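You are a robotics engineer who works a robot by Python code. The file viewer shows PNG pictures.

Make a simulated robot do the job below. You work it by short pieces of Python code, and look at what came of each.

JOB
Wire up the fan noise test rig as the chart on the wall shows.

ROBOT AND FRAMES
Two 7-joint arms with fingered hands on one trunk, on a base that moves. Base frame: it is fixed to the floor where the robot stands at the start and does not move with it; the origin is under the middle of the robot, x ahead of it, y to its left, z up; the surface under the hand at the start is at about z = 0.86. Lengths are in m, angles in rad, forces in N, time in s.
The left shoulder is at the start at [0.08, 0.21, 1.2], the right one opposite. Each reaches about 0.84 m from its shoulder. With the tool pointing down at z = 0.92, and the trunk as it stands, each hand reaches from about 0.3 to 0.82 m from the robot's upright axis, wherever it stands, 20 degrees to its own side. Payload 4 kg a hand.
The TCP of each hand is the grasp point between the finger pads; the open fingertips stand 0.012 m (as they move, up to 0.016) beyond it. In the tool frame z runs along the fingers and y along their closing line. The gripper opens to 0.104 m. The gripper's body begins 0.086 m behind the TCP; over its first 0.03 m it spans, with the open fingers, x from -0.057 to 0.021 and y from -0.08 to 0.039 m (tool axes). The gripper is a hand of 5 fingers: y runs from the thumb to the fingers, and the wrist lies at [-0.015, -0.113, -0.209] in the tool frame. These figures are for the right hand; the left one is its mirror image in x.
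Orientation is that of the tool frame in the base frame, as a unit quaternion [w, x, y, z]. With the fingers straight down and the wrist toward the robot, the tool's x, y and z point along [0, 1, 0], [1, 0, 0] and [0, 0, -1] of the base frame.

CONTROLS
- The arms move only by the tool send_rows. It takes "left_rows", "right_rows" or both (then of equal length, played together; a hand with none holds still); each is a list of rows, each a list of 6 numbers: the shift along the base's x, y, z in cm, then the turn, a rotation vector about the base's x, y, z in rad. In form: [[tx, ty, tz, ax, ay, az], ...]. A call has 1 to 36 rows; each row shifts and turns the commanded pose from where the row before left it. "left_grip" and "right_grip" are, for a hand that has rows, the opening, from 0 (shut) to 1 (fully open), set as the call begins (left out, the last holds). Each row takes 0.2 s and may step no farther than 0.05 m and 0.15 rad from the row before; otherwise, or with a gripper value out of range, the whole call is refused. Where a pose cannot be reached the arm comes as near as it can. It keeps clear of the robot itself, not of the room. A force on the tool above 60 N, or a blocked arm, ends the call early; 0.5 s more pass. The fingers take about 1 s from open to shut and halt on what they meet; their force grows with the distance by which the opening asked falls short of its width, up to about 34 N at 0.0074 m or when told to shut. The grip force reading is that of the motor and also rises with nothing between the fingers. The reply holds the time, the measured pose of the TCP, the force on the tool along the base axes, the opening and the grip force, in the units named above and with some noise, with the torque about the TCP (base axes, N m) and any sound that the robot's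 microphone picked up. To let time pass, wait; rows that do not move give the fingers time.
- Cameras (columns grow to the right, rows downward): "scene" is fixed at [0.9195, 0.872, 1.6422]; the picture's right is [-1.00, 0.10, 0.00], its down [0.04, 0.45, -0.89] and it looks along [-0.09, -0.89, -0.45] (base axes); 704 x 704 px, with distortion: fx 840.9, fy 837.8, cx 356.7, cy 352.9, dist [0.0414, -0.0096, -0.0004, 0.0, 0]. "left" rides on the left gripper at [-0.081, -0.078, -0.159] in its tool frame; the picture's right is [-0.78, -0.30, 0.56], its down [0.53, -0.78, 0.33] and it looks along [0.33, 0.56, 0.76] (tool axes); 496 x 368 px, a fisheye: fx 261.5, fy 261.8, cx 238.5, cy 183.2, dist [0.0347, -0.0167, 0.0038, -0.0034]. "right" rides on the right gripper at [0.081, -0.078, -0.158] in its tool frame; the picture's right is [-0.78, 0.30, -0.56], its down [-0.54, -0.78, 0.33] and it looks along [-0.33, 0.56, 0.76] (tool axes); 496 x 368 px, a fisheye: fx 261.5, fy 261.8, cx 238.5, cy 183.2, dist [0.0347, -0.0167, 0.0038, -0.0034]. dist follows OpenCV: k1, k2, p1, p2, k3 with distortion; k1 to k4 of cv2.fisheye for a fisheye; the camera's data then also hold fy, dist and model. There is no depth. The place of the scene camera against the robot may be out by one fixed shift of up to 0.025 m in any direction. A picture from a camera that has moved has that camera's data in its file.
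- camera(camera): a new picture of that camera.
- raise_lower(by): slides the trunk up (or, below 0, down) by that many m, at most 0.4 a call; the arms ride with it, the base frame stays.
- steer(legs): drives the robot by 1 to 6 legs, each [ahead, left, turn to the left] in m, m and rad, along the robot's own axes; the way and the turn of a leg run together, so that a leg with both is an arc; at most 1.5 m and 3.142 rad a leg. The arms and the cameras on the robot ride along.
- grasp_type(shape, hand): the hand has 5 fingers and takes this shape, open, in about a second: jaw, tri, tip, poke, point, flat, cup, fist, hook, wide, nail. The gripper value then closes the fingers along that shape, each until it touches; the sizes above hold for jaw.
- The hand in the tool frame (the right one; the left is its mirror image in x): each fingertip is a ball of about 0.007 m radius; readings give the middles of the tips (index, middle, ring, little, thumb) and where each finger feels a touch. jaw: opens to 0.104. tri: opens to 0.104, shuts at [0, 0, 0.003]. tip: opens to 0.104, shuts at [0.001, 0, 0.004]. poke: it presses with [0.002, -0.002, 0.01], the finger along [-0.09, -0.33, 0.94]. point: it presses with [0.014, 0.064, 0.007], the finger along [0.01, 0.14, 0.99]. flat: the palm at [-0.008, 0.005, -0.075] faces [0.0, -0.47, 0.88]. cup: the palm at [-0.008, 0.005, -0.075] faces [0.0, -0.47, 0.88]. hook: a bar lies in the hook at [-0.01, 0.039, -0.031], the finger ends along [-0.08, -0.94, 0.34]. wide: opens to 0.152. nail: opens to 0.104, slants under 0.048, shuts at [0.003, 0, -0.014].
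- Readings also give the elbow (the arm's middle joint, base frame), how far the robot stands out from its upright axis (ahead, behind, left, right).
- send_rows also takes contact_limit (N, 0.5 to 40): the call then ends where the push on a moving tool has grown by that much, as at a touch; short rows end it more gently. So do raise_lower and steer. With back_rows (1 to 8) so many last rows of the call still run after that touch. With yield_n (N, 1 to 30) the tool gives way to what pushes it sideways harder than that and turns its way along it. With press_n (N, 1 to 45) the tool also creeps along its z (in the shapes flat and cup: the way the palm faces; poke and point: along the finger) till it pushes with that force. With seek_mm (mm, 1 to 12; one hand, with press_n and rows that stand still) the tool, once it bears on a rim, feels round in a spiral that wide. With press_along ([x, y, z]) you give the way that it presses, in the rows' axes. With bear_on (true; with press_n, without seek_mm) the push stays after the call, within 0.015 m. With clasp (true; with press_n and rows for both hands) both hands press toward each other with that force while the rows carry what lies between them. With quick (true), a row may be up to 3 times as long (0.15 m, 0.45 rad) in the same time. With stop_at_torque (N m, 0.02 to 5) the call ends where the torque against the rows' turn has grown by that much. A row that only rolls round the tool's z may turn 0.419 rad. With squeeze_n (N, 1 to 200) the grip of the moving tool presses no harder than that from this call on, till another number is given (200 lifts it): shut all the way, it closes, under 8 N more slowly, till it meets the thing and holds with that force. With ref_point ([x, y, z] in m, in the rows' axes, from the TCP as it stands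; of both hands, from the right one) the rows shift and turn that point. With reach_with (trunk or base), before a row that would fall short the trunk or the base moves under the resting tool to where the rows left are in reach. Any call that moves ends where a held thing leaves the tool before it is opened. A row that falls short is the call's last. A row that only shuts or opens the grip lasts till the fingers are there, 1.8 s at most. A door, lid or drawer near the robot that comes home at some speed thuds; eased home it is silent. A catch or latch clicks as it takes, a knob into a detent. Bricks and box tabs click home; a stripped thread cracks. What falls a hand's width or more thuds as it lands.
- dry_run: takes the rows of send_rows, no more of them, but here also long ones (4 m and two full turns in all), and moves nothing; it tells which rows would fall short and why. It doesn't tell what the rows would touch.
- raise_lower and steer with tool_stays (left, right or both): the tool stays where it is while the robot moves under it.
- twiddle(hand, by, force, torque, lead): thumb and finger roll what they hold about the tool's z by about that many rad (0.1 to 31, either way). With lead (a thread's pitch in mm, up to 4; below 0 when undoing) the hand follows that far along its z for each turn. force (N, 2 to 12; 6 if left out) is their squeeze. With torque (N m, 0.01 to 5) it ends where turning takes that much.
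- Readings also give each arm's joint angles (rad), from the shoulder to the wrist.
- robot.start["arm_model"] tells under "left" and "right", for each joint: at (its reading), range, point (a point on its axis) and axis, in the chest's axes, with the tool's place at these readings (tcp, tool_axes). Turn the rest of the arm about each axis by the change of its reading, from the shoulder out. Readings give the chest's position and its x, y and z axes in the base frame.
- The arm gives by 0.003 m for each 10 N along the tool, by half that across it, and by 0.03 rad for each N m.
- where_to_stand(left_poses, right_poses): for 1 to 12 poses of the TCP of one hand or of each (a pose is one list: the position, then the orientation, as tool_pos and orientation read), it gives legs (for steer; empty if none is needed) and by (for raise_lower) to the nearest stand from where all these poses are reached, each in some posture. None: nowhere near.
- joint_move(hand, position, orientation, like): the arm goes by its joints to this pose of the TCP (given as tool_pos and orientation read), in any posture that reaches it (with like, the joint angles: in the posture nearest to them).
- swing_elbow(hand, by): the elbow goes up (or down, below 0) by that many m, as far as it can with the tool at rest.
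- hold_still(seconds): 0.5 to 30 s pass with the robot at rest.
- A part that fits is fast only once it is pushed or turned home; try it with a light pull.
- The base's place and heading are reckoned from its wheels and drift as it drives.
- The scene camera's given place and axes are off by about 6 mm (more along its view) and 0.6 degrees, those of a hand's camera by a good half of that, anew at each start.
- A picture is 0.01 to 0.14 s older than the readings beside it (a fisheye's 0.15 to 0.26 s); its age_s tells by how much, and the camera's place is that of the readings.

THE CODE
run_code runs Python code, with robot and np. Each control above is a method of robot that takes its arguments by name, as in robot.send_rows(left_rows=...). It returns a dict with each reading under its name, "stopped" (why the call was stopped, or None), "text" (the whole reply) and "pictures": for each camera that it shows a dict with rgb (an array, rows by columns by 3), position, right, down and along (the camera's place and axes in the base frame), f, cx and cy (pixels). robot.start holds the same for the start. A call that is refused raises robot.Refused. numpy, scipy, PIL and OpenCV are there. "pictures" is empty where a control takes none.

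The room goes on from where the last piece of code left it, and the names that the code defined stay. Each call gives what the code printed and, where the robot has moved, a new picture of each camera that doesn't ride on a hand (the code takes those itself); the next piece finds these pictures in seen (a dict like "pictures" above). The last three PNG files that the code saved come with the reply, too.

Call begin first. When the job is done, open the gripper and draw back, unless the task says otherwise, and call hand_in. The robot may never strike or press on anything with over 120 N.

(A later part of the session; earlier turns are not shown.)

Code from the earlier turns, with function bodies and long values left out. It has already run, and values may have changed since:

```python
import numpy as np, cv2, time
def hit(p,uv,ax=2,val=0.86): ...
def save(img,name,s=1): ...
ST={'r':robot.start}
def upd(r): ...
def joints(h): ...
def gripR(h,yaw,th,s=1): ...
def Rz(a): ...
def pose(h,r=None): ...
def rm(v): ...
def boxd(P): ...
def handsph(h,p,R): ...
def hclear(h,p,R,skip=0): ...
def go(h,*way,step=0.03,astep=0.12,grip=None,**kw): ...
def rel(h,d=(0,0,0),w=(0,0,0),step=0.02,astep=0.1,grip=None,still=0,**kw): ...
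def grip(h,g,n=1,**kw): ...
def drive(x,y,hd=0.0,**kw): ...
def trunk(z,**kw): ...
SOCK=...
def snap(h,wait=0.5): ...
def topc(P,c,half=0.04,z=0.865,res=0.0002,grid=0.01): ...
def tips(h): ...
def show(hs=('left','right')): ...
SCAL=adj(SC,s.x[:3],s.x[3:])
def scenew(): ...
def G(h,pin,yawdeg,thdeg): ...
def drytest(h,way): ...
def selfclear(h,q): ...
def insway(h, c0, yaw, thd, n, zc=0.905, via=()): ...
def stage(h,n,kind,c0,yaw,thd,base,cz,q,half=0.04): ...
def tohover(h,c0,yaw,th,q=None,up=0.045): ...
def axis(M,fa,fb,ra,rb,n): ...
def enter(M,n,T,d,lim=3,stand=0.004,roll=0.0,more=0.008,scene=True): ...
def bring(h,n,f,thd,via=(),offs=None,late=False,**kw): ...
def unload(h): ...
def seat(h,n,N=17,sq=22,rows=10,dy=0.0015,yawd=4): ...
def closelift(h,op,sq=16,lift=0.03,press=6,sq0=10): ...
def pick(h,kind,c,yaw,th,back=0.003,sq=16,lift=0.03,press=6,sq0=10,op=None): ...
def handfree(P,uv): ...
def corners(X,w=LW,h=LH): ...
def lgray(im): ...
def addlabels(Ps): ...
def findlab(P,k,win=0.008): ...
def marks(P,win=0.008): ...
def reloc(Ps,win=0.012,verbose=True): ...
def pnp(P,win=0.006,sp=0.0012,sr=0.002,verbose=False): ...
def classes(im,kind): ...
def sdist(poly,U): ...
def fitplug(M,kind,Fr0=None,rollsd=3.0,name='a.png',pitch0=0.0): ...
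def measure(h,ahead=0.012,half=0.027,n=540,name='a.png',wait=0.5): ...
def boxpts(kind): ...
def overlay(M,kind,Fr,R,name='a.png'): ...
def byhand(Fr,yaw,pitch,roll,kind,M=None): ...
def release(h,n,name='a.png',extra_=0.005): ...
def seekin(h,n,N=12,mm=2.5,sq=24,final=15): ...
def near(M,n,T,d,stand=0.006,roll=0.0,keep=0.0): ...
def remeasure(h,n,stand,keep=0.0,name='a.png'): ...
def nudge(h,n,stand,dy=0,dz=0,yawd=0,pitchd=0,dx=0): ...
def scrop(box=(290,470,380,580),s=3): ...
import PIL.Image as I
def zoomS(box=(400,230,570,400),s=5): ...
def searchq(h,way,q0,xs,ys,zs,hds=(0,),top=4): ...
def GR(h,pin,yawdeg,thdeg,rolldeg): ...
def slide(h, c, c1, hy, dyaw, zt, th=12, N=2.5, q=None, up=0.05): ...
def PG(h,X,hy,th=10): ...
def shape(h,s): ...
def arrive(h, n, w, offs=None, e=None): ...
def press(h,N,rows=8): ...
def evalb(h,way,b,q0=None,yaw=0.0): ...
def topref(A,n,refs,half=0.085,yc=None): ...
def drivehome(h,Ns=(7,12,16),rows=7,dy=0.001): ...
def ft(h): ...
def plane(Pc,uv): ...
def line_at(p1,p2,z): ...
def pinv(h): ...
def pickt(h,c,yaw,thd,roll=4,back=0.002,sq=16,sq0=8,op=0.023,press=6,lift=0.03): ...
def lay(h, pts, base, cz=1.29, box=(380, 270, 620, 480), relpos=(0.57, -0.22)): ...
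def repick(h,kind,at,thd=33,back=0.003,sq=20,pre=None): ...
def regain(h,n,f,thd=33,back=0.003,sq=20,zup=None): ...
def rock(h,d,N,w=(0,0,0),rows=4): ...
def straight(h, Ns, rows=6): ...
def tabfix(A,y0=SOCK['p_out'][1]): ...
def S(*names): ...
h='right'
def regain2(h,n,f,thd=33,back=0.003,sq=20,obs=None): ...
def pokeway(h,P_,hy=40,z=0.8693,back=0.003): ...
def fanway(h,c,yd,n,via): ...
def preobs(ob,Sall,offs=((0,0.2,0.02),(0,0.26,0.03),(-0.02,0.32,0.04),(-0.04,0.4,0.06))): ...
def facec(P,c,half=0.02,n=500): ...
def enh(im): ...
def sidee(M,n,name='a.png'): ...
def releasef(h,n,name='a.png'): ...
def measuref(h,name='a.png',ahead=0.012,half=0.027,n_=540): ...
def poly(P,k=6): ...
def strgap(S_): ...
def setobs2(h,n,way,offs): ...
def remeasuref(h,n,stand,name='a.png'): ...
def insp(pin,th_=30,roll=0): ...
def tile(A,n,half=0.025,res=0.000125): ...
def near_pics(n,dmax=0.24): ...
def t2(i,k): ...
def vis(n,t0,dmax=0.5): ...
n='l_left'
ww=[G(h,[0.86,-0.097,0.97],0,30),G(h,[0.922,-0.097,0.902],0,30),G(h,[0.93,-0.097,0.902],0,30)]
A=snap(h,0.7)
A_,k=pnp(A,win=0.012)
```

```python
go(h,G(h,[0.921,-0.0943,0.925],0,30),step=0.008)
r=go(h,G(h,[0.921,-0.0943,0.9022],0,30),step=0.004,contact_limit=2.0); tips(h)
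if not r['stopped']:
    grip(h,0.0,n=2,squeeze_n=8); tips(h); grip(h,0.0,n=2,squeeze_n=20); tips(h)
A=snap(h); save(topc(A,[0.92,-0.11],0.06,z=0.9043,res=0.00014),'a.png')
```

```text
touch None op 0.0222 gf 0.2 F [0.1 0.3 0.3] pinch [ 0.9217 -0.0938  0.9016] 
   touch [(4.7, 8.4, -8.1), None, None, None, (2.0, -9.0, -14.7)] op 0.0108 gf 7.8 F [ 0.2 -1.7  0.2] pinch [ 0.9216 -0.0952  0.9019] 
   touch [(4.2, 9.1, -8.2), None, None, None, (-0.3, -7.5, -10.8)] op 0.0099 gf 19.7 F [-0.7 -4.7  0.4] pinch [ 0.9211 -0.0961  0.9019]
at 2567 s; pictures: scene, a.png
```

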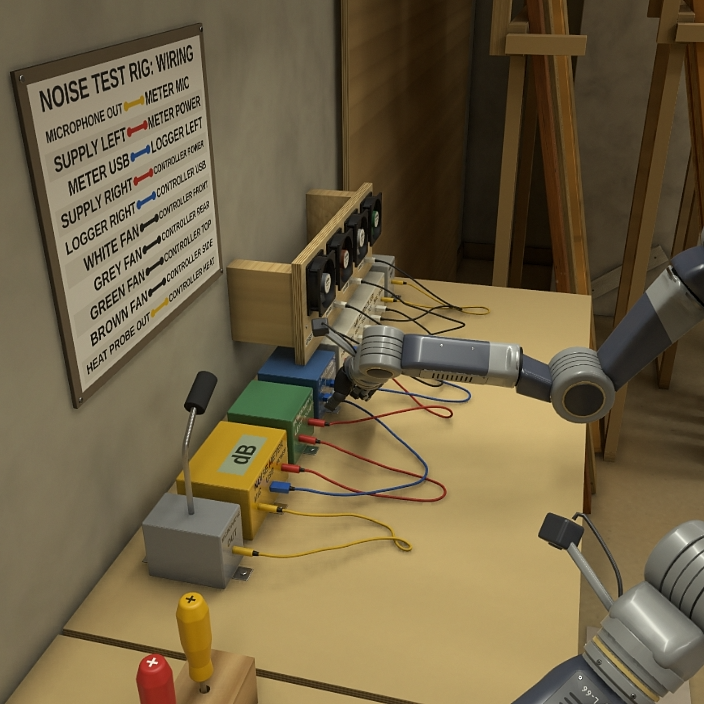

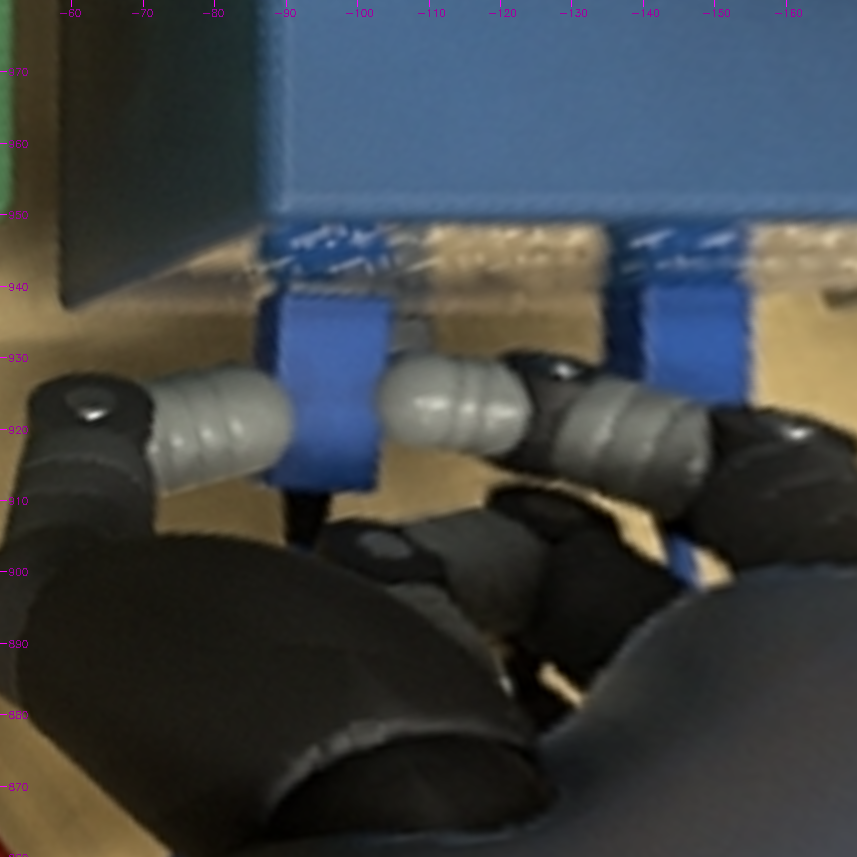

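```python
rel(h,[0.0005,-0.0033,-0.0003],step=0.0012,still=2); tips(h)
ok=straight(h,(6,11,13),rows=5); print('snap',ok)
A=snap(h); save(topc(A,[0.92,-0.11],0.06,z=0.9043,res=0.00014),'a.png')
```

```text
touch [(1.3, 7.3, -8.2), None, None, None, (-0.1, -9.0, -10.4)] op 0.0096 gf 20.0 F [-2.  -0.9  0.7] pinch [ 0.9217 -0.0965  0.9016] 
   N 6 moved [0.2 0.6 0.1]
   touch [(0.3, 6.8, -7.9), None, None, None, (-0.6, -9.5, -10.9)] op 0.0096 gf 19.9 F [-4.5 -0.3  0.9] pinch [ 0.9219 -0.0959  0.9017] 
   N 11 moved [ 1.1 -2.2 -1.5]
   touch [(-0.8, 7.1, -8.6), None, None, None, (-0.8, -8.4, -9.6)] op 0.01 gf 20.5 F [-8.1 -0.8  0.3] pinch [ 0.923  -0.0981  0.9002] 
   N 13 moved [ 2.4  0.6 -0.1]
   touch [(0.1, 6.8, -8.8), None, None, None, (2.1, -9.0, -11.1)] op 0.0101 gf 21.0 F [-11.7  -1.3   0.1] pinch [ 0.9253 -0.0975  0.9001] 
   rock [0.0, -0.0007, 0.0] moved [ 0.3 -0.4  0.2]
   touch [(-0.1, 6.7, -9.1), None, None, None, (1.1, -9.0, -9.6)] op 0.0101 gf 20.4 F [-12.8  -1.2   0.3] pinch [ 0.9257 -0.0979  0.9003] 
snap False
at 2574 s; pictures: scene, a.png
```

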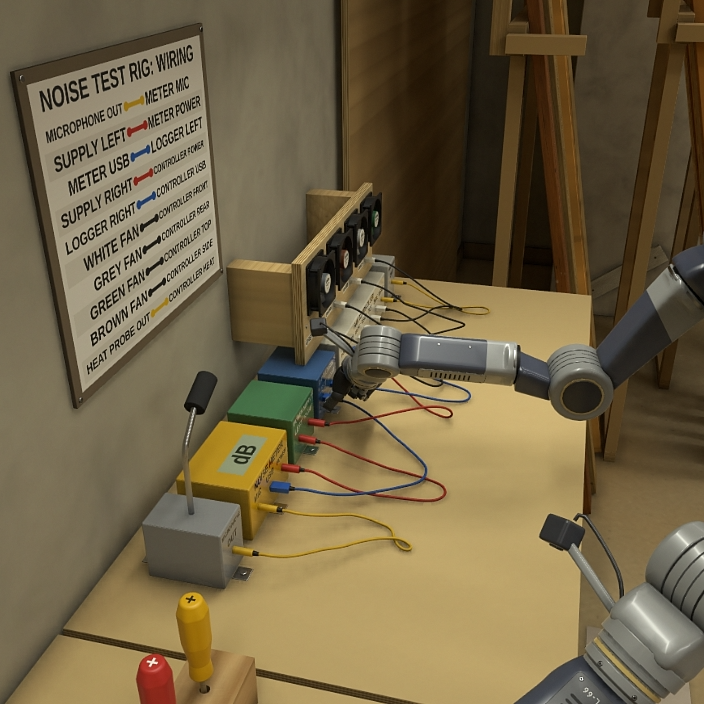

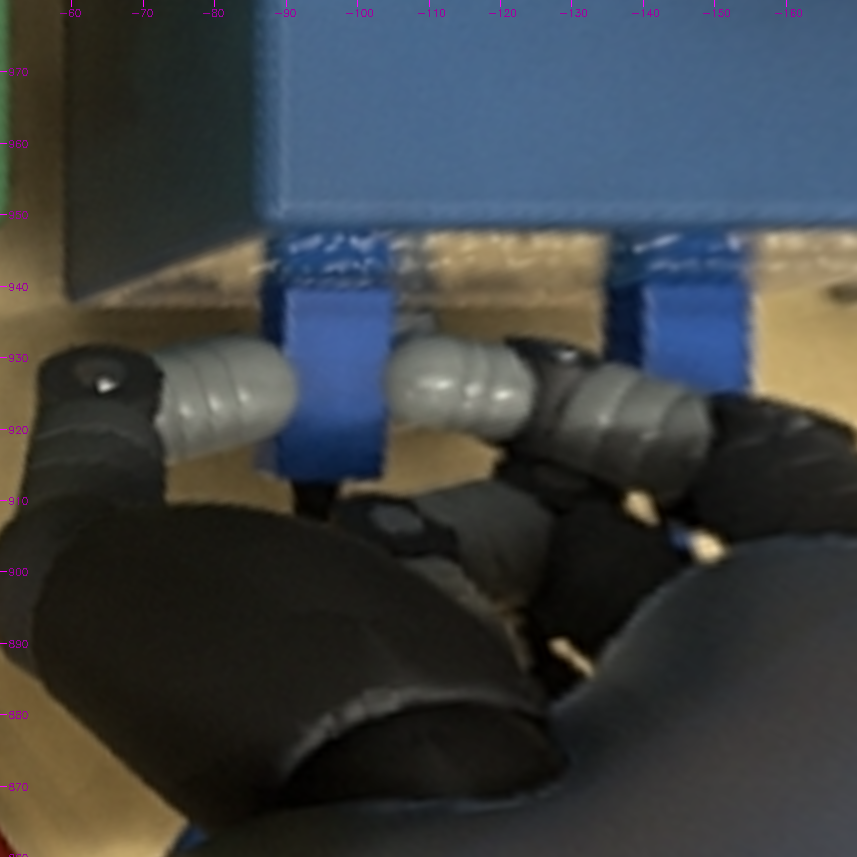

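```python
ok=rock(h,[0,-0.0009,0.0005],16,rows=4); ok=ok or press(h,17,4); print('snap',ok)
unload(h); grip(h,0.021/0.104,n=1); tips(h); rel(h,[-0.002,0,0.024],step=0.006); rel(h,[-0.018,0,0.002],step=0.01)
A=snap(h,0.7); A_,k=pnp(A,win=0.012); save(topc(A_,[0.92,-0.11],0.06,z=0.9043,res=0.00014),'a.png')
```

```text
rock [0, -0.0009, 0.0005] moved [1.7 0.1 2.6]
   touch [(0.5, 7.0, -8.8), None, None, None, (0.7, -9.5, -10.8)] op 0.0102 gf 20.0 F [-13.3  -0.2   0.3] pinch [ 0.9263 -0.0984  0.9021] 
   N 17 moved [ 1.9  1.  -1.4]
   touch [(1.7, 7.3, -8.9), None, None, None, (1.7, -9.1, -11.2)] op 0.0105 gf 20.5 F [-14.2  -0.    0.1] pinch [ 0.9282 -0.0974  0.9007] 
snap False
   touch [(-1.9, 39.4, -22.4), None, None, None, None] op 0.0206 gf 0.1 F [ 0.  -0.3 -0.5] pinch [ 0.9274 -0.0976  0.902 ]
at 2582 s; pictures: scene, a.png
```

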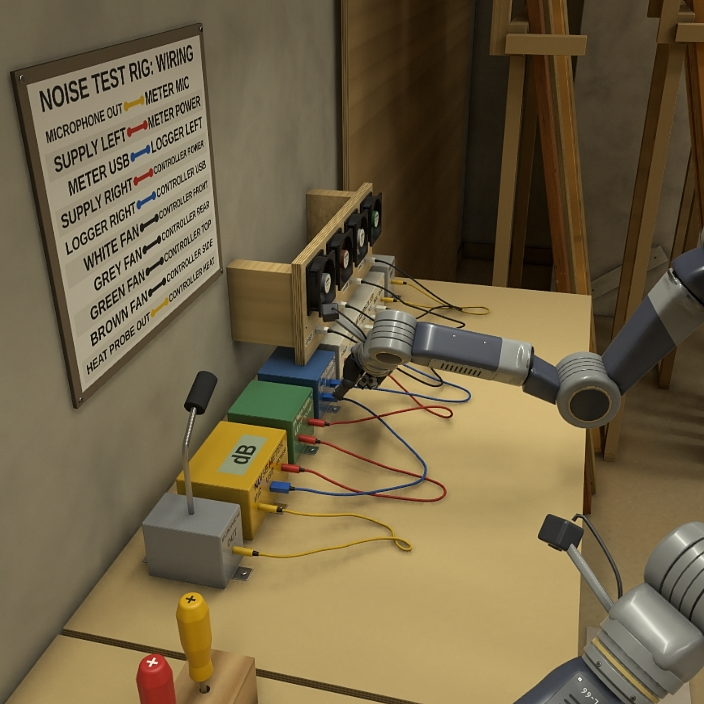

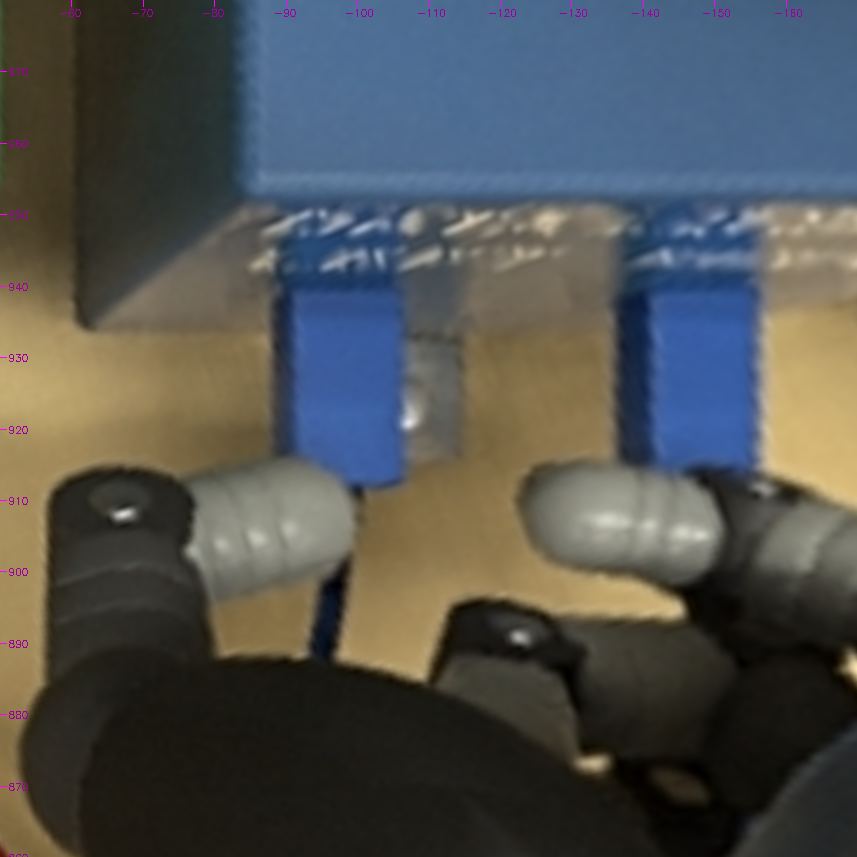

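```python
go(h,G(h,[0.86,-0.09,0.97],0,30),G(h,[0.80,-0.09,1.06],0,30),step=0.03)
drive(0.24,0.05); A=snap(h); reloc([A],win=0.015)
go(h,G(h,[0.76,-0.36,1.06],0,22),step=0.03); Aa=snap(h,0.7); Aa,_=pnp(Aa,win=0.012)
Sx=scenew()
save(topc(Aa,[0.85,-0.27],0.13,z=0.90,res=0.00033,grid=0.02),'a.png'); print(Aa['position'])
shape(h,'point'); print(ft(h))
Sx=scenew(); save(np.array(I.fromarray(Sx['rgb']).crop((310,220,520,420)).resize((1050,1000),I.BICUBIC)),'b.png'); save(snap(h)['rgb'],'c.png')
```

```text
reloc n=10 [ 0.  -1.3  0.8 -0.3] med px 0.13
[ 0.7784 -0.2838  1.2262]
[[14.3, 64.9, -1.4], [-10.1, -8.0, -52.1], [-25.1, -11.0, -57.2], [-37.4, -11.4, -63.2], [19.2, 33.5, -25.6]]
at 2591 s; pictures: scene, a.png, b.png, c.png
```

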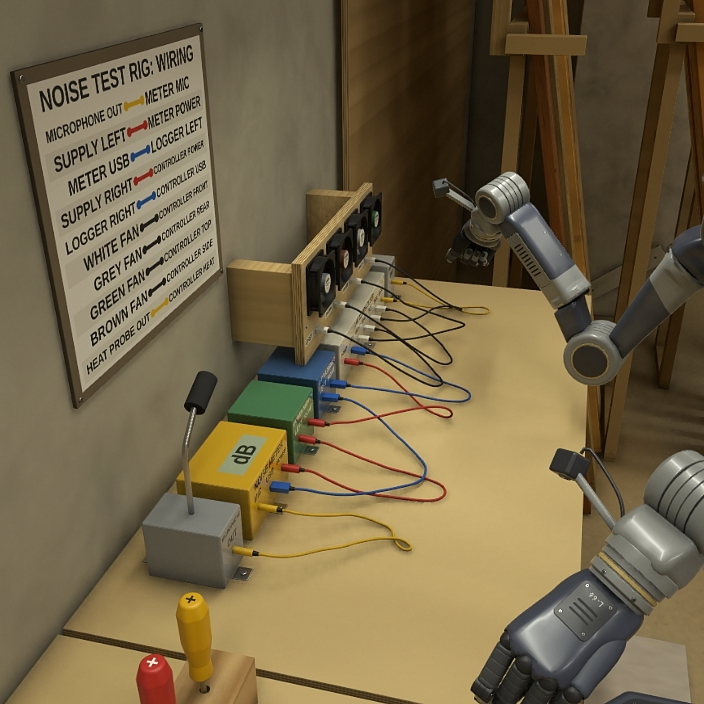

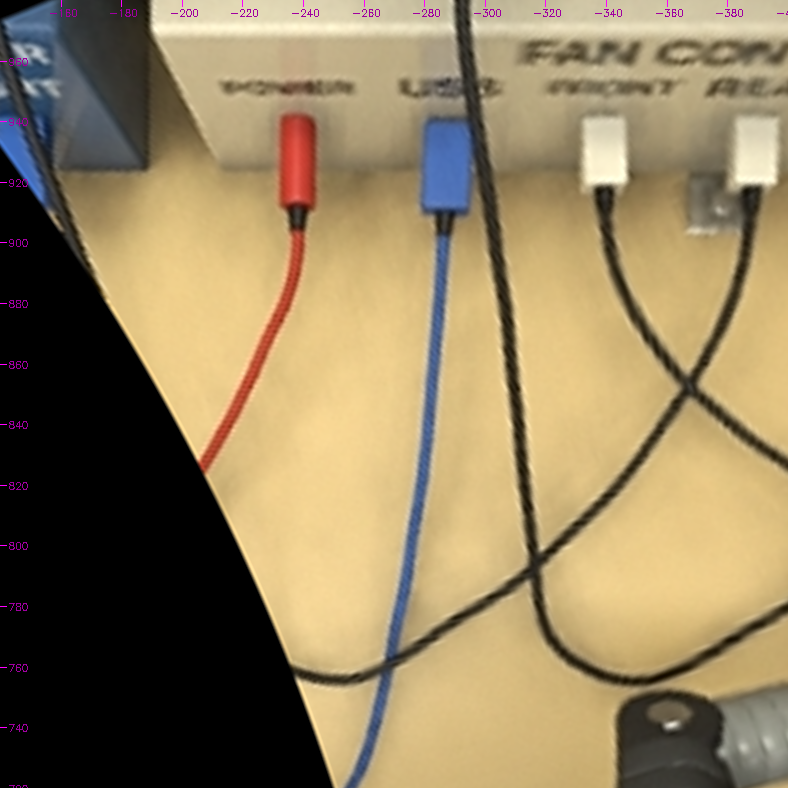

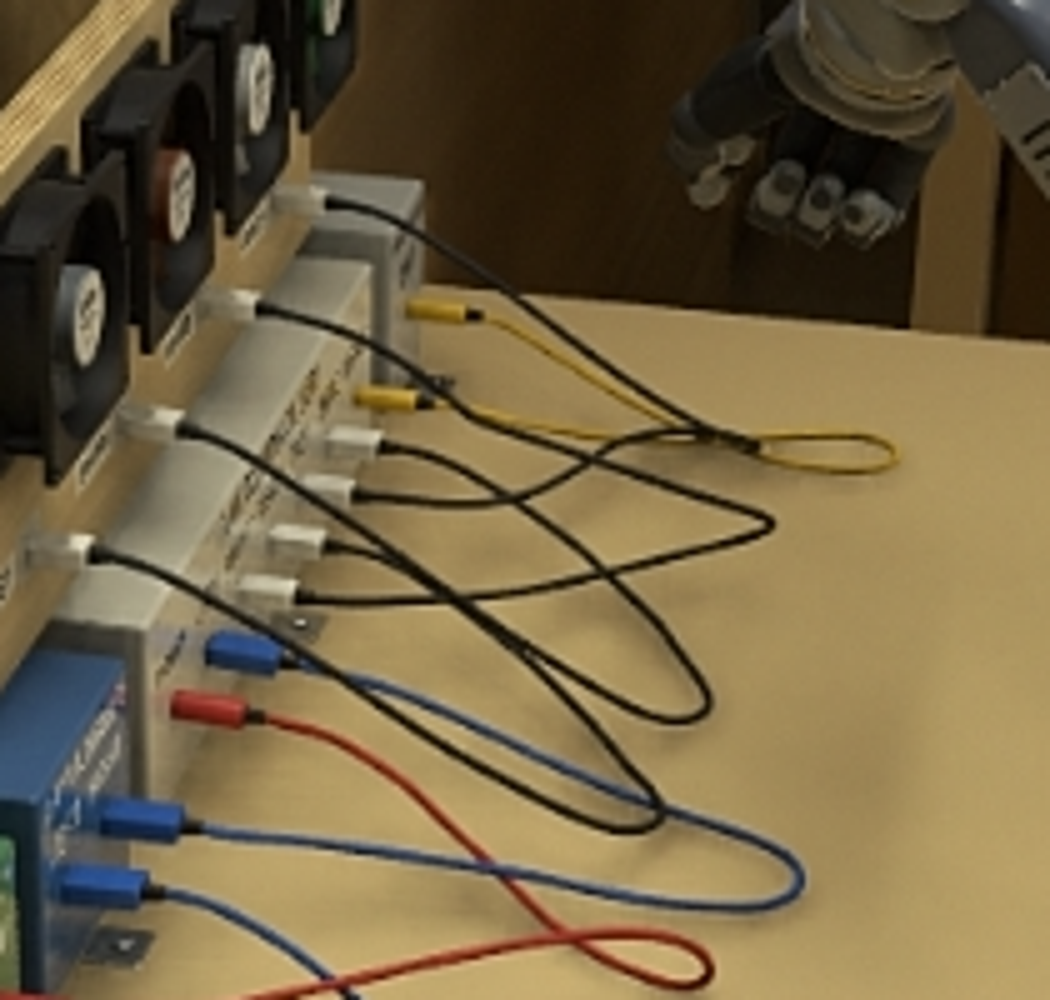

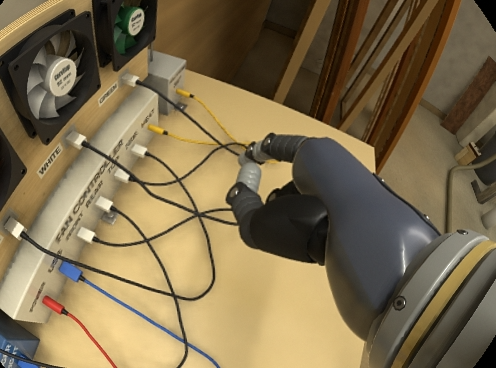

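```python
def sc(pts,ys): return np.array([hit(SCAL,[[310+u/5,220+v/5]],1,y)[0] for (u,v),y in zip(pts,ys)])
BR=sc([(190,432),(260,462),(330,515),(400,562),(470,608),(540,660),(610,705),(670,722),(710,700),(670,630),(600,565)],[-0.2915,-0.294,-0.299,-0.304,-0.309,-0.314,-0.319,-0.33,-0.36,-0.41,-0.44])
GY=sc([(100,552),(170,580),(250,625),(330,672),(410,725),(490,775),(570,820),(630,830),(662,805),(600,730),(520,650)],[-0.174,-0.178,-0.185,-0.193,-0.203,-0.215,-0.228,-0.245,-0.27,-0.31,-0.345])
print(BR.round(3)); print(GY.round(3))
RD=np.array([(0.938,-0.2385,0.9),(0.912,-0.2385,0.9),(0.885,-0.236,0.897),(0.855,-0.222,0.885),(0.825,-0.205,0.872)])
BL=np.array([(0.89,-0.2855,0.897),(0.86,-0.283,0.888),(0.82,-0.279,0.876),(0.76,-0.268,0.866)])
LR=np.array([(0.938,-0.1485,0.9),(0.912,-0.1485,0.9),(0.86,-0.15,0.89),(0.8,-0.17,0.875)])
OBX=np.vstack([poly(BR,5),poly(GY,5),poly(RD,5),poly(LR,5)]); OBR=np.r_[np.full(len(poly(BR,5))+len(poly(GY,5)),0.002),np.r_[[0.006]*5,[0.002]*15],np.r_[[0.009]*5,[0.002]*10]]
tip0=np.array([0.0143,0.065,-0.0014]); fd=np.array([0.01,0.14,0.99])
HM=[(tip0-fd*s,r) for s,r in((0.015,.008),(0.03,.009),(0.045,.009),(0.06,.01),(0.08,.012))]
HM+=[(np.array(p),r) for p,r in(((.019,.0335,-.0256),.008),((.019,.012,-.035),.011),((.015,-.003,-.047),.012),((.012,-.018,-.062),.015),((.005,-.03,-.09),.022))]
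for x in(-.01,-.027,-.045): HM+=[(np.array([x,.027,-.032]),.013),(np.array([x,.003,-.028]),.013),(np.array([x,.035,-.06]),.014)]
HM+=[(np.array(p),r) for p,r in(((-.005,.01,-.085),.03),((-.03,.01,-.085),.03),((-.017,-.03,-.125),.04),((-.015,-.07,-.165),.04),((-.015,-.113,-.209),.05),((.081,-.078,-.158),.025),((.05,-.09,-.18),.015))]
HP=np.array([p for p,r in HM]); HR=np.array([r for p,r in HM]); BALL=np.array([0.9045,-0.2765,0.9003])
def pclear(hh,R,B):
    m=np.array([1 if hh=='right' else -1,1,1]); X=B+((HP-tip0)*m)@R.T
    s=(np.linalg.norm(X[:,None]-OBX[None],axis=2)-HR[:,None]-OBR[None]).min(); b=(boxd(X)-HR).min()
    bl=(np.linalg.norm(X[2:,None]-poly(BL,5)[None],axis=2)-HR[2:,None]-0.002).min()
    return min(s,b,bl+0.005)
R00=np.array([[0,1,0],[1,0,0],[0,0,-1.]]).T
res=[]
for hh in('right','left'):
  for spin in range(-120,121,15):
    for tl in range(10,56,7):
      for ln in range(-10,51,6):
        R=rm([-np.radians(ln),0,0])@rm([0,-np.radians(tl),0])@Rz(np.radians(spin))@R00; m=np.array([1 if hh=='right' else -1,1,1]); d=R@(fd*m)
        if d[0]<0.4: continue
        res.append((pclear(hh,R,BALL),hh,spin,tl,ln,d.round(2)))
res.sort(key=lambda t:-t[0])
for hh in('right','left'):
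    for x in [r for r in res if r[1]==hh][:10]: print(round(x[0],4),x[1:])
```

```text
[[ 0.948 -0.292  0.989]
 [ 0.922 -0.294  0.978]
 [ 0.895 -0.299  0.957]
 [ 0.868 -0.304  0.938]
 [ 0.841 -0.309  0.919]
 [ 0.814 -0.314  0.898]
 [ 0.786 -0.319  0.879]
 [ 0.764 -0.33   0.869]
 [ 0.753 -0.36   0.865]
 [ 0.777 -0.41   0.868]
 [ 0.812 -0.44   0.879]]
[[ 0.95  -0.174  0.993]
 [ 0.925 -0.178  0.983]
 [ 0.897 -0.185  0.965]
 [ 0.869 -0.193  0.946]
 [ 0.841 -0.203  0.923]
 [ 0.813 -0.215  0.899]
 [ 0.785 -0.228  0.877]
 [ 0.765 -0.245  0.867]
 [ 0.757 -0.27   0.865]
 [ 0.788 -0.31   0.872]
 [ 0.827 -0.345  0.885]]
0.0092 ('right', -60, 24, -10, array([ 0.47,  0.04, -0.88]))
0.0064 ('right', -15, 17, 50, array([ 0.42, -0.71, -0.56]))
0.0048 ('right', -75, 24, -10, array([ 0.44,  0.02, -0.9 ]))
0.0048 ('right', -105, 38, -10, array([ 0.59,  0.  , -0.81]))
0.0045 ('right', -120, 45, -10, array([ 0.66,  0.  , -0.75]))
0.0045 ('right', -120, 38, -10, array([ 0.56,  0.02, -0.83]))
0.0045 ('right', -45, 24, -4, array([ 0.5 , -0.03, -0.87]))
0.0045 ('right', -60, 31, -10, array([ 0.58,  0.03, -0.82]))
0.0033 ('right', 120, 52, 50, array([ 0.73, -0.44, -0.52]))
0.0033 ('right', 0, 17, 50, array([ 0.42, -0.69, -0.59]))
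0.0086 ('left', -105, 52, -10, array([ 0.75, -0.02, -0.66]))
0.0067 ('left', -105, 45, -10, array([ 0.67, -0.  , -0.74]))
0.0065 ('left', -30, 24, -4, array([ 0.51, -0.02, -0.86]))
0.0055 ('left', -60, 24, -10, array([ 0.46,  0.03, -0.89]))
0.0054 ('left', -45, 24, -10, array([ 0.49,  0.05, -0.87]))
0.0048 ('left', -45, 24, -4, array([ 0.49, -0.05, -0.87]))
0.0045 ('left', -45, 31, -10, array([ 0.59,  0.03, -0.81]))
0.0044 ('left', 15, 24, 8, array([ 0.53, -0.09, -0.84]))
0.0043 ('left', -30, 17, -4, array([ 0.4 , -0.01, -0.92]))
0.004 ('left', 15, 24, 2, array([ 0.53, -0.  , -0.85]))
at 2591 s; pictures: none, as the robot has not moved
```

```python
def RR(spin,tl,ln): return rm([-np.radians(ln),0,0])@rm([0,-np.radians(tl),0])@Rz(np.radians(spin))@R00
res=[]
for spin in range(-90,-29,5):
  for tl in range(12,41,3):
    for ln in range(-24,1,2):
        R=RR(spin,tl,ln); d=R@fd
        if d[0]<0.33: continue
        res.append((min(pclear('right',R,BALL),pclear('right',R,BALL+[0.004,0,0])),spin,tl,ln,d.round(2)))
res.sort(key=lambda t:-t[0])
for x in res[:10]: print(round(x[0],4),x[1:])
R=RR(*res[0][1:4]); X=BALL+(HP-tip0)@R.T; D_=np.linalg.norm(X[:,None]-OBX[None],axis=2)-HR[:,None]-OBR[None]
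for i in np.argsort(D_.min(1))[:6]: print(i,X[i].round(3),OBX[D_[i].argmin()].round(3),D_[i].min().round(4))
for v in ([-0.3,0.1,1],[0,0.1,1],[0,0.2,1],[-0.5,0.1,1],[-0.15,0.15,1]):
    v=np.array(v)/np.linalg.norm(v); print(v.round(2),[round(min(pclear('right',R,BALL+[-0.004,0,0]+v*s),np.linalg.norm(OBX-(BALL+[-0.004,0,0]+v*s),axis=1).min()-0.009),3) for s in (0,0.02,0.04,0.06,0.08,0.1,0.13)])
```

```text
0.0111 (-55, 18, -8, array([ 0.39,  0.02, -0.92]))
0.0103 (-55, 15, -8, array([ 0.34,  0.02, -0.94]))
0.0102 (-55, 15, -6, array([ 0.34, -0.01, -0.94]))
0.01 (-60, 15, -8, array([ 0.33,  0.02, -0.94]))
0.0095 (-60, 18, -10, array([ 0.38,  0.04, -0.92]))
0.0095 (-55, 21, -10, array([ 0.44,  0.05, -0.9 ]))
0.0094 (-60, 24, -12, array([ 0.47,  0.07, -0.88]))
0.0093 (-60, 21, -10, array([ 0.43,  0.04, -0.9 ]))
0.0092 (-55, 18, -10, array([ 0.39,  0.05, -0.92]))
0.0091 (-50, 15, -4, array([ 0.35, -0.04, -0.94]))
3 [ 0.881 -0.278  0.956] [ 0.888 -0.3    0.952] 0.012
8 [ 0.839 -0.216  0.952] [ 0.848 -0.201  0.928] 0.0126
18 [ 0.824 -0.291  0.934] [ 0.841 -0.309  0.919] 0.0133
7 [ 0.854 -0.225  0.939] [ 0.848 -0.201  0.928] 0.0136
2 [ 0.887 -0.277  0.942] [ 0.888 -0.3    0.952] 0.0142
16 [ 0.828 -0.28   0.907] [ 0.828 -0.312  0.908] 0.0161
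[-0.29  0.1   0.95] [np.float64(0.013), np.float64(0.015), np.float64(0.018), np.float64(0.021), np.float64(0.031), np.float64(0.045), np.float64(0.07)]
[0.  0.1 1. ] [np.float64(0.013), np.float64(0.015), np.float64(0.016), np.float64(0.018), np.float64(0.022), np.float64(0.032), np.float64(0.047)]
[0.   0.2  0.98] [np.float64(0.013), np.float64(0.016), np.float64(0.02), np.float64(0.024), np.float64(0.029), np.float64(0.038), np.float64(0.047)]
[-0.45  0.09  0.89] [np.float64(0.013), np.float64(0.015), np.float64(0.019), np.float64(0.023), np.float64(0.034), np.float64(0.05), np.float64(0.077)]
[-0.15  0.15  0.98] [np.float64(0.013), np.float64(0.016), np.float64(0.019), np.float64(0.023), np.float64(0.03), np.float64(0.042), np.float64(0.064)]
at 2591 s; pictures: none, as the robot has not moved
```

```python
RP=RR(-55,18,-8); v=np.array([-0.29,0.1,0.95]); v/=np.linalg.norm(v); B0=np.array([0.899,-0.2757,0.9003])
def FP(B): return np.array(B)-RP@tip0,RP
def ball(): p,R=pose(h); return p+R@np.array(ST['r'][h+'_fingertips'][0])
ww=[FP(B0+v*0.16),FP(B0+v*0.04),FP(B0),FP(B0+[0.012,0,0])]
print(drytest(h,ww)); evalb(h,ww,(0.24,0.05,1.25,0.0),q0=joints(h))
if drytest(h,ww):
    go(h,ww[0],step=0.03); A=snap(h); reloc([A],win=0.012); go(h,FP(B0+v*0.08),step=0.02); go(h,ww[1],step=0.01,contact_limit=2); A=snap(h,0.7); print(ball(),ft(h)[0]); A_,k=pnp(A,win=0.012); print(k,(A_['position']-A['position'])*1000,A['position'])
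    save(np.hstack([topc(A,[0.91,-0.28],0.05,z=0.9003,res=0.00015),np.array(I.fromarray(zoomS((325,290,435,400),6)).resize((667,667)))]),'a.png'); save(A['rgb'],'b.png')
```

```text
True
   (0.24, 0.05, 1.25, 0.0) e 0.0000 m 0.52 c 0.067 q2 0.46 [-0.11  0.63  0.13  1.76 -0.47 -1.67  0.85] [-0.1   0.5   0.19  1.34 -0.48 -1.16  1.04] True
reloc n=9 [-0.7  1.3  0.2 -0.9] med px 0.09
[ 0.8855 -0.2671  0.9387] [14.1, 62.1, -0.3]
13 [0.1988 0.097  0.1153] [ 0.8145 -0.1346  1.103 ]
at 2597 s; pictures: scene, a.png, b.png
```

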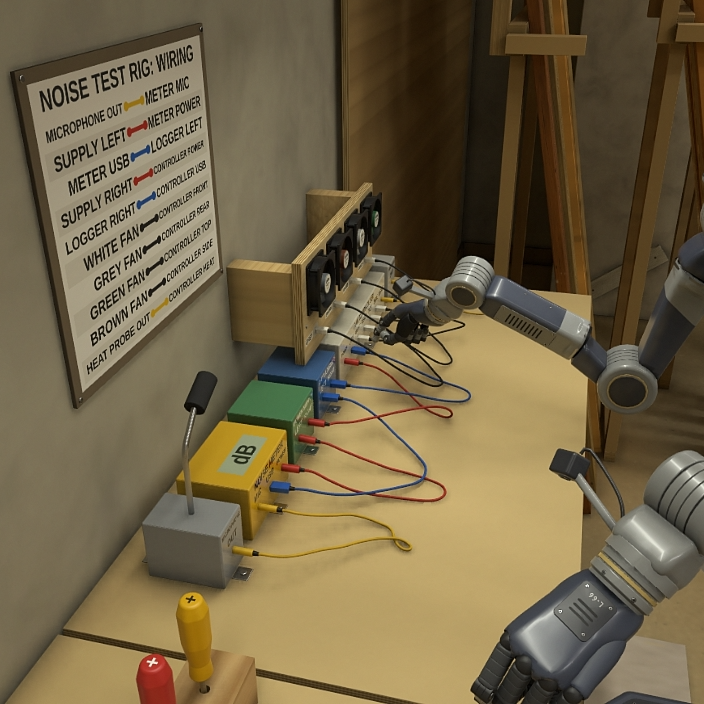

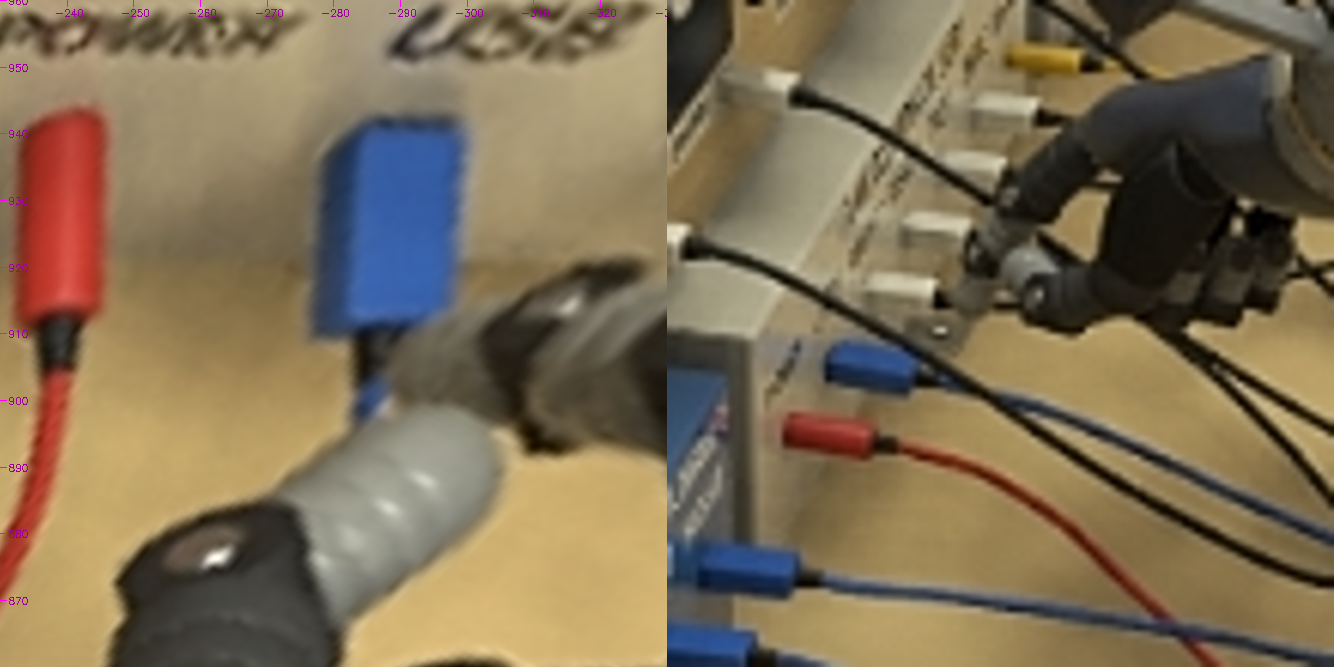

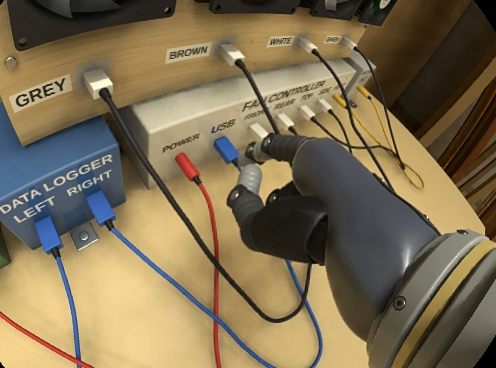

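```python
def ballm(k=4):
    out=[]
    for i in range(k): upd(robot.hold_still(seconds=0.5)); out.append(ball())
    return np.mean(out,0)
b=ballm(); print(b,ft(h)[0])
B0=np.array([0.897,-0.2765,0.8995])
r=rel(h,list(B0+v*0.015-b),step=0.008,contact_limit=2); r=rel(h,list(-v*0.015),step=0.003,contact_limit=1.5); tips(h); b=ballm(); print(b,ft(h)[0])
A=snap(h,0); A_,k=pnp(A,win=0.012)
save(np.hstack([topc(A_,[0.91,-0.28],0.04,z=0.9003,res=0.00012),np.array(I.fromarray(zoomS((325,290,435,400),6)).resize((667,667)))]),'a.png'); save(A['rgb'],'b.png')
```

```text
[ 0.8855 -0.2671  0.9388] [14.1, 62.1, -0.3]
   touch None op 0.0957 gf 0.0 F [-0.8 -0.  -0.2] pinch [ 0.8492 -0.2313  0.9042] 
[ 0.8971 -0.277   0.8986] [14.1, 62.1, -0.3]
at 2604 s; pictures: scene, a.png, b.png
```

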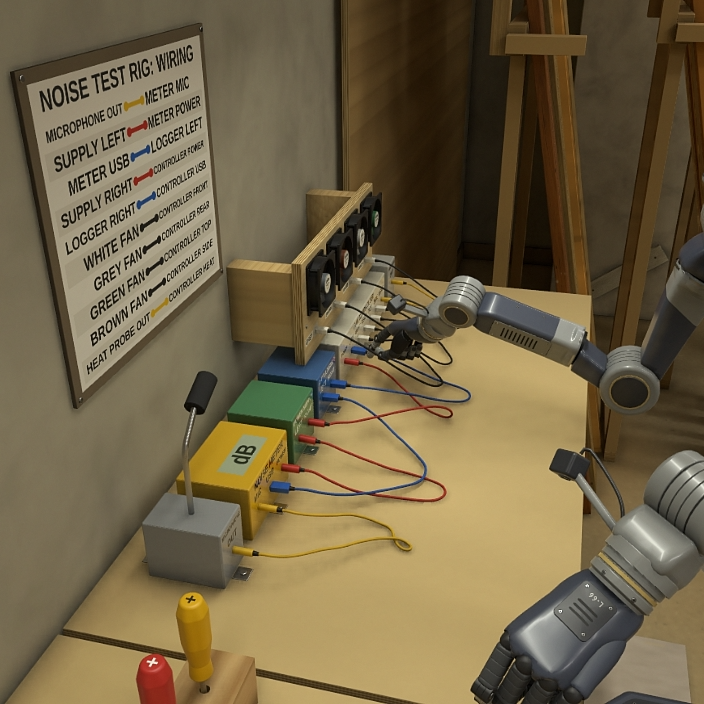

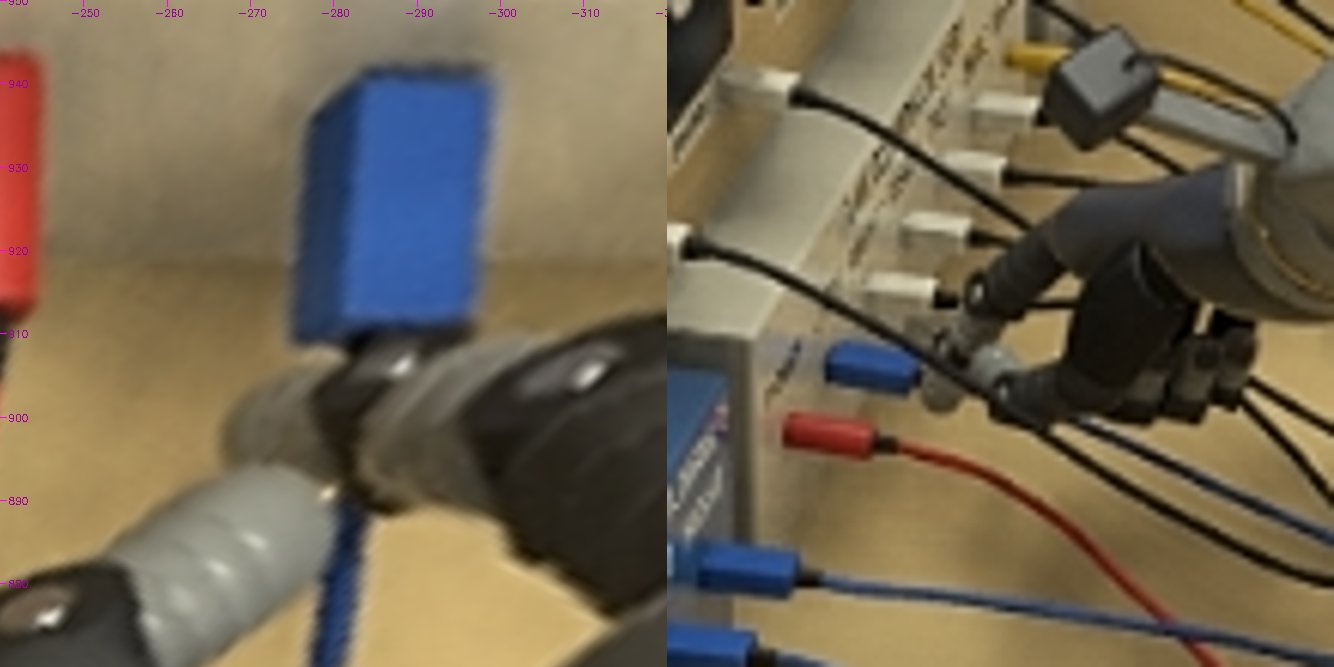

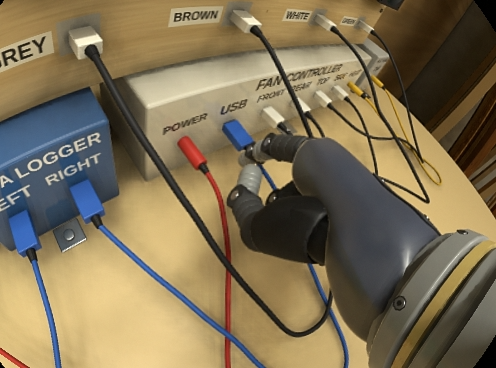

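```python
rel(h,[0,-0.001,0.0005]); r=rel(h,[0.011,0,0],step=0.001,contact_limit=2.5); tips(h)
def normal():
    t=ST['r'].get(h+'_touch'); 
    if t is None or t[0] is None: return None
    d=pose(h)[1]@(np.array(t[0])-np.array(ST['r'][h+'_fingertips'][0])); return (d*1000).round(1)
print(ball(),normal())
A=snap(h); A_,k=pnp(A,win=0.012); tips(h); print(ball(),normal()); save(topc(A_,[0.91,-0.28],0.04,z=0.9003,res=0.00012),'a.png')
```

```text
touch [(10.3, 68.9, -1.0), None, None, None, None] op 0.0957 gf 0.1 F [-0.9  1.1  0.3] pinch [ 0.8601 -0.2323  0.9058] 
[ 0.9075 -0.2786  0.8995] [ 1.  -7.5  0.3]
   touch [(10.6, 69.7, -4.0), None, None, None, None] op 0.0 gf 0.1 F [-0.6  0.8 -0.3] pinch [ 0.8604 -0.2323  0.9058] 
[ 0.9085 -0.279   0.8991] [ 0.2 -7.7  3.8]
at 2609 s; pictures: scene, a.png
```

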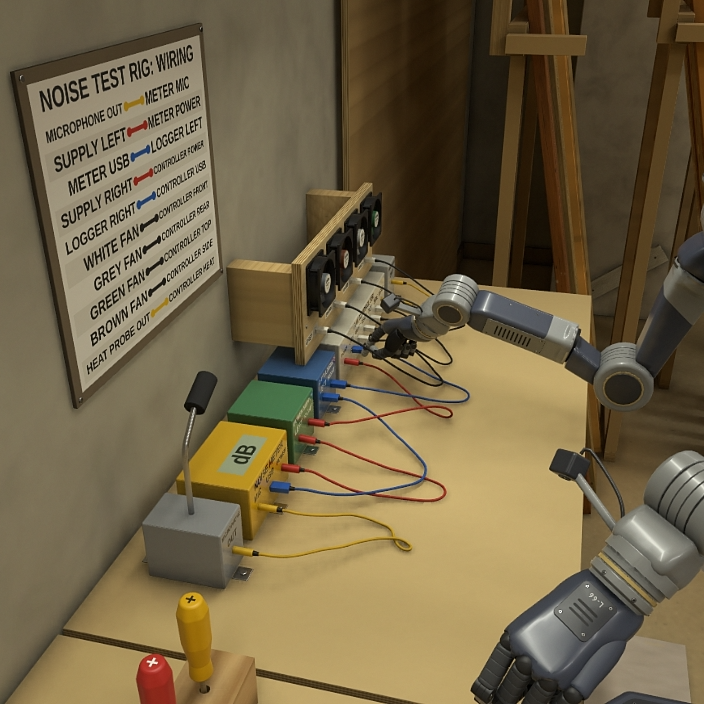

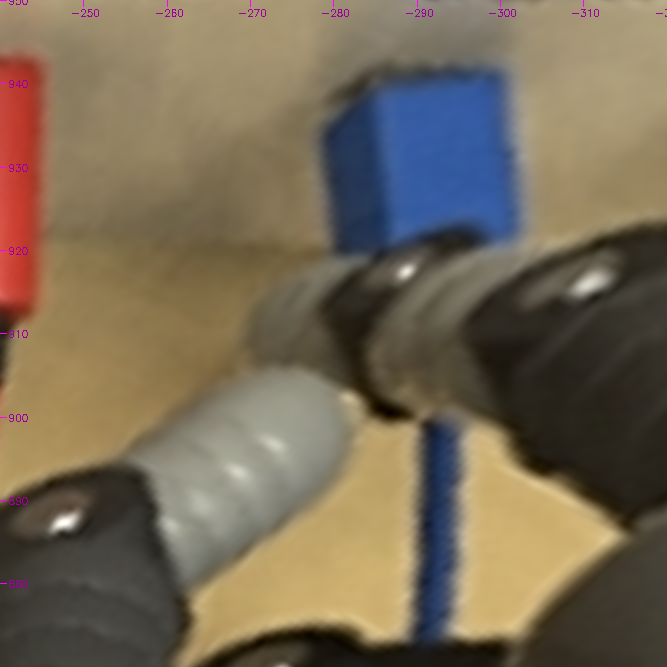

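```python
rel(h,[-0.002,0.003,0],step=0.002); rel(h,[-0.008,0,0.002],step=0.004); rel(h,list(v*0.05),step=0.012,contact_limit=2)
A=snap(h); A_,k=pnp(A,win=0.012); save(topc(A_,[0.92,-0.29],0.04,z=0.9043,res=0.00012),'a.png')
rel(h,list(v*0.12),step=0.03); shape(h,'jaw')
def JP(t,th_=28,yaw=0): return np.array(t,float),gripR(h,np.radians(yaw),np.radians(th_))
go(h,JP([0.82,-0.295,1.07]),step=0.03,grip=0.012/0.104); print(ft(h)); z1=zoomS((370,170,500,320),4); grip(h,0.042/0.104,n=2); print(ft(h)); save(np.hstack([z1,zoomS((370,170,500,320),4)]),'b.png'); save(snap(h)['rgb'],'c.png')
```

```text
[[5.3, 14.4, 3.7], [-11.3, 14.3, 4.3], [-26.9, 13.5, -0.1], [-42.8, 16.2, -12.1], [-0.2, -16.3, 3.1]]
[[5.7, 27.7, 4.5], [-10.4, 27.8, 3.7], [-26.9, 28.1, 1.4], [-41.6, 29.2, -12.2], [0.5, -29.0, 3.8]]
at 2619 s; pictures: scene, a.png, b.png, c.png
```

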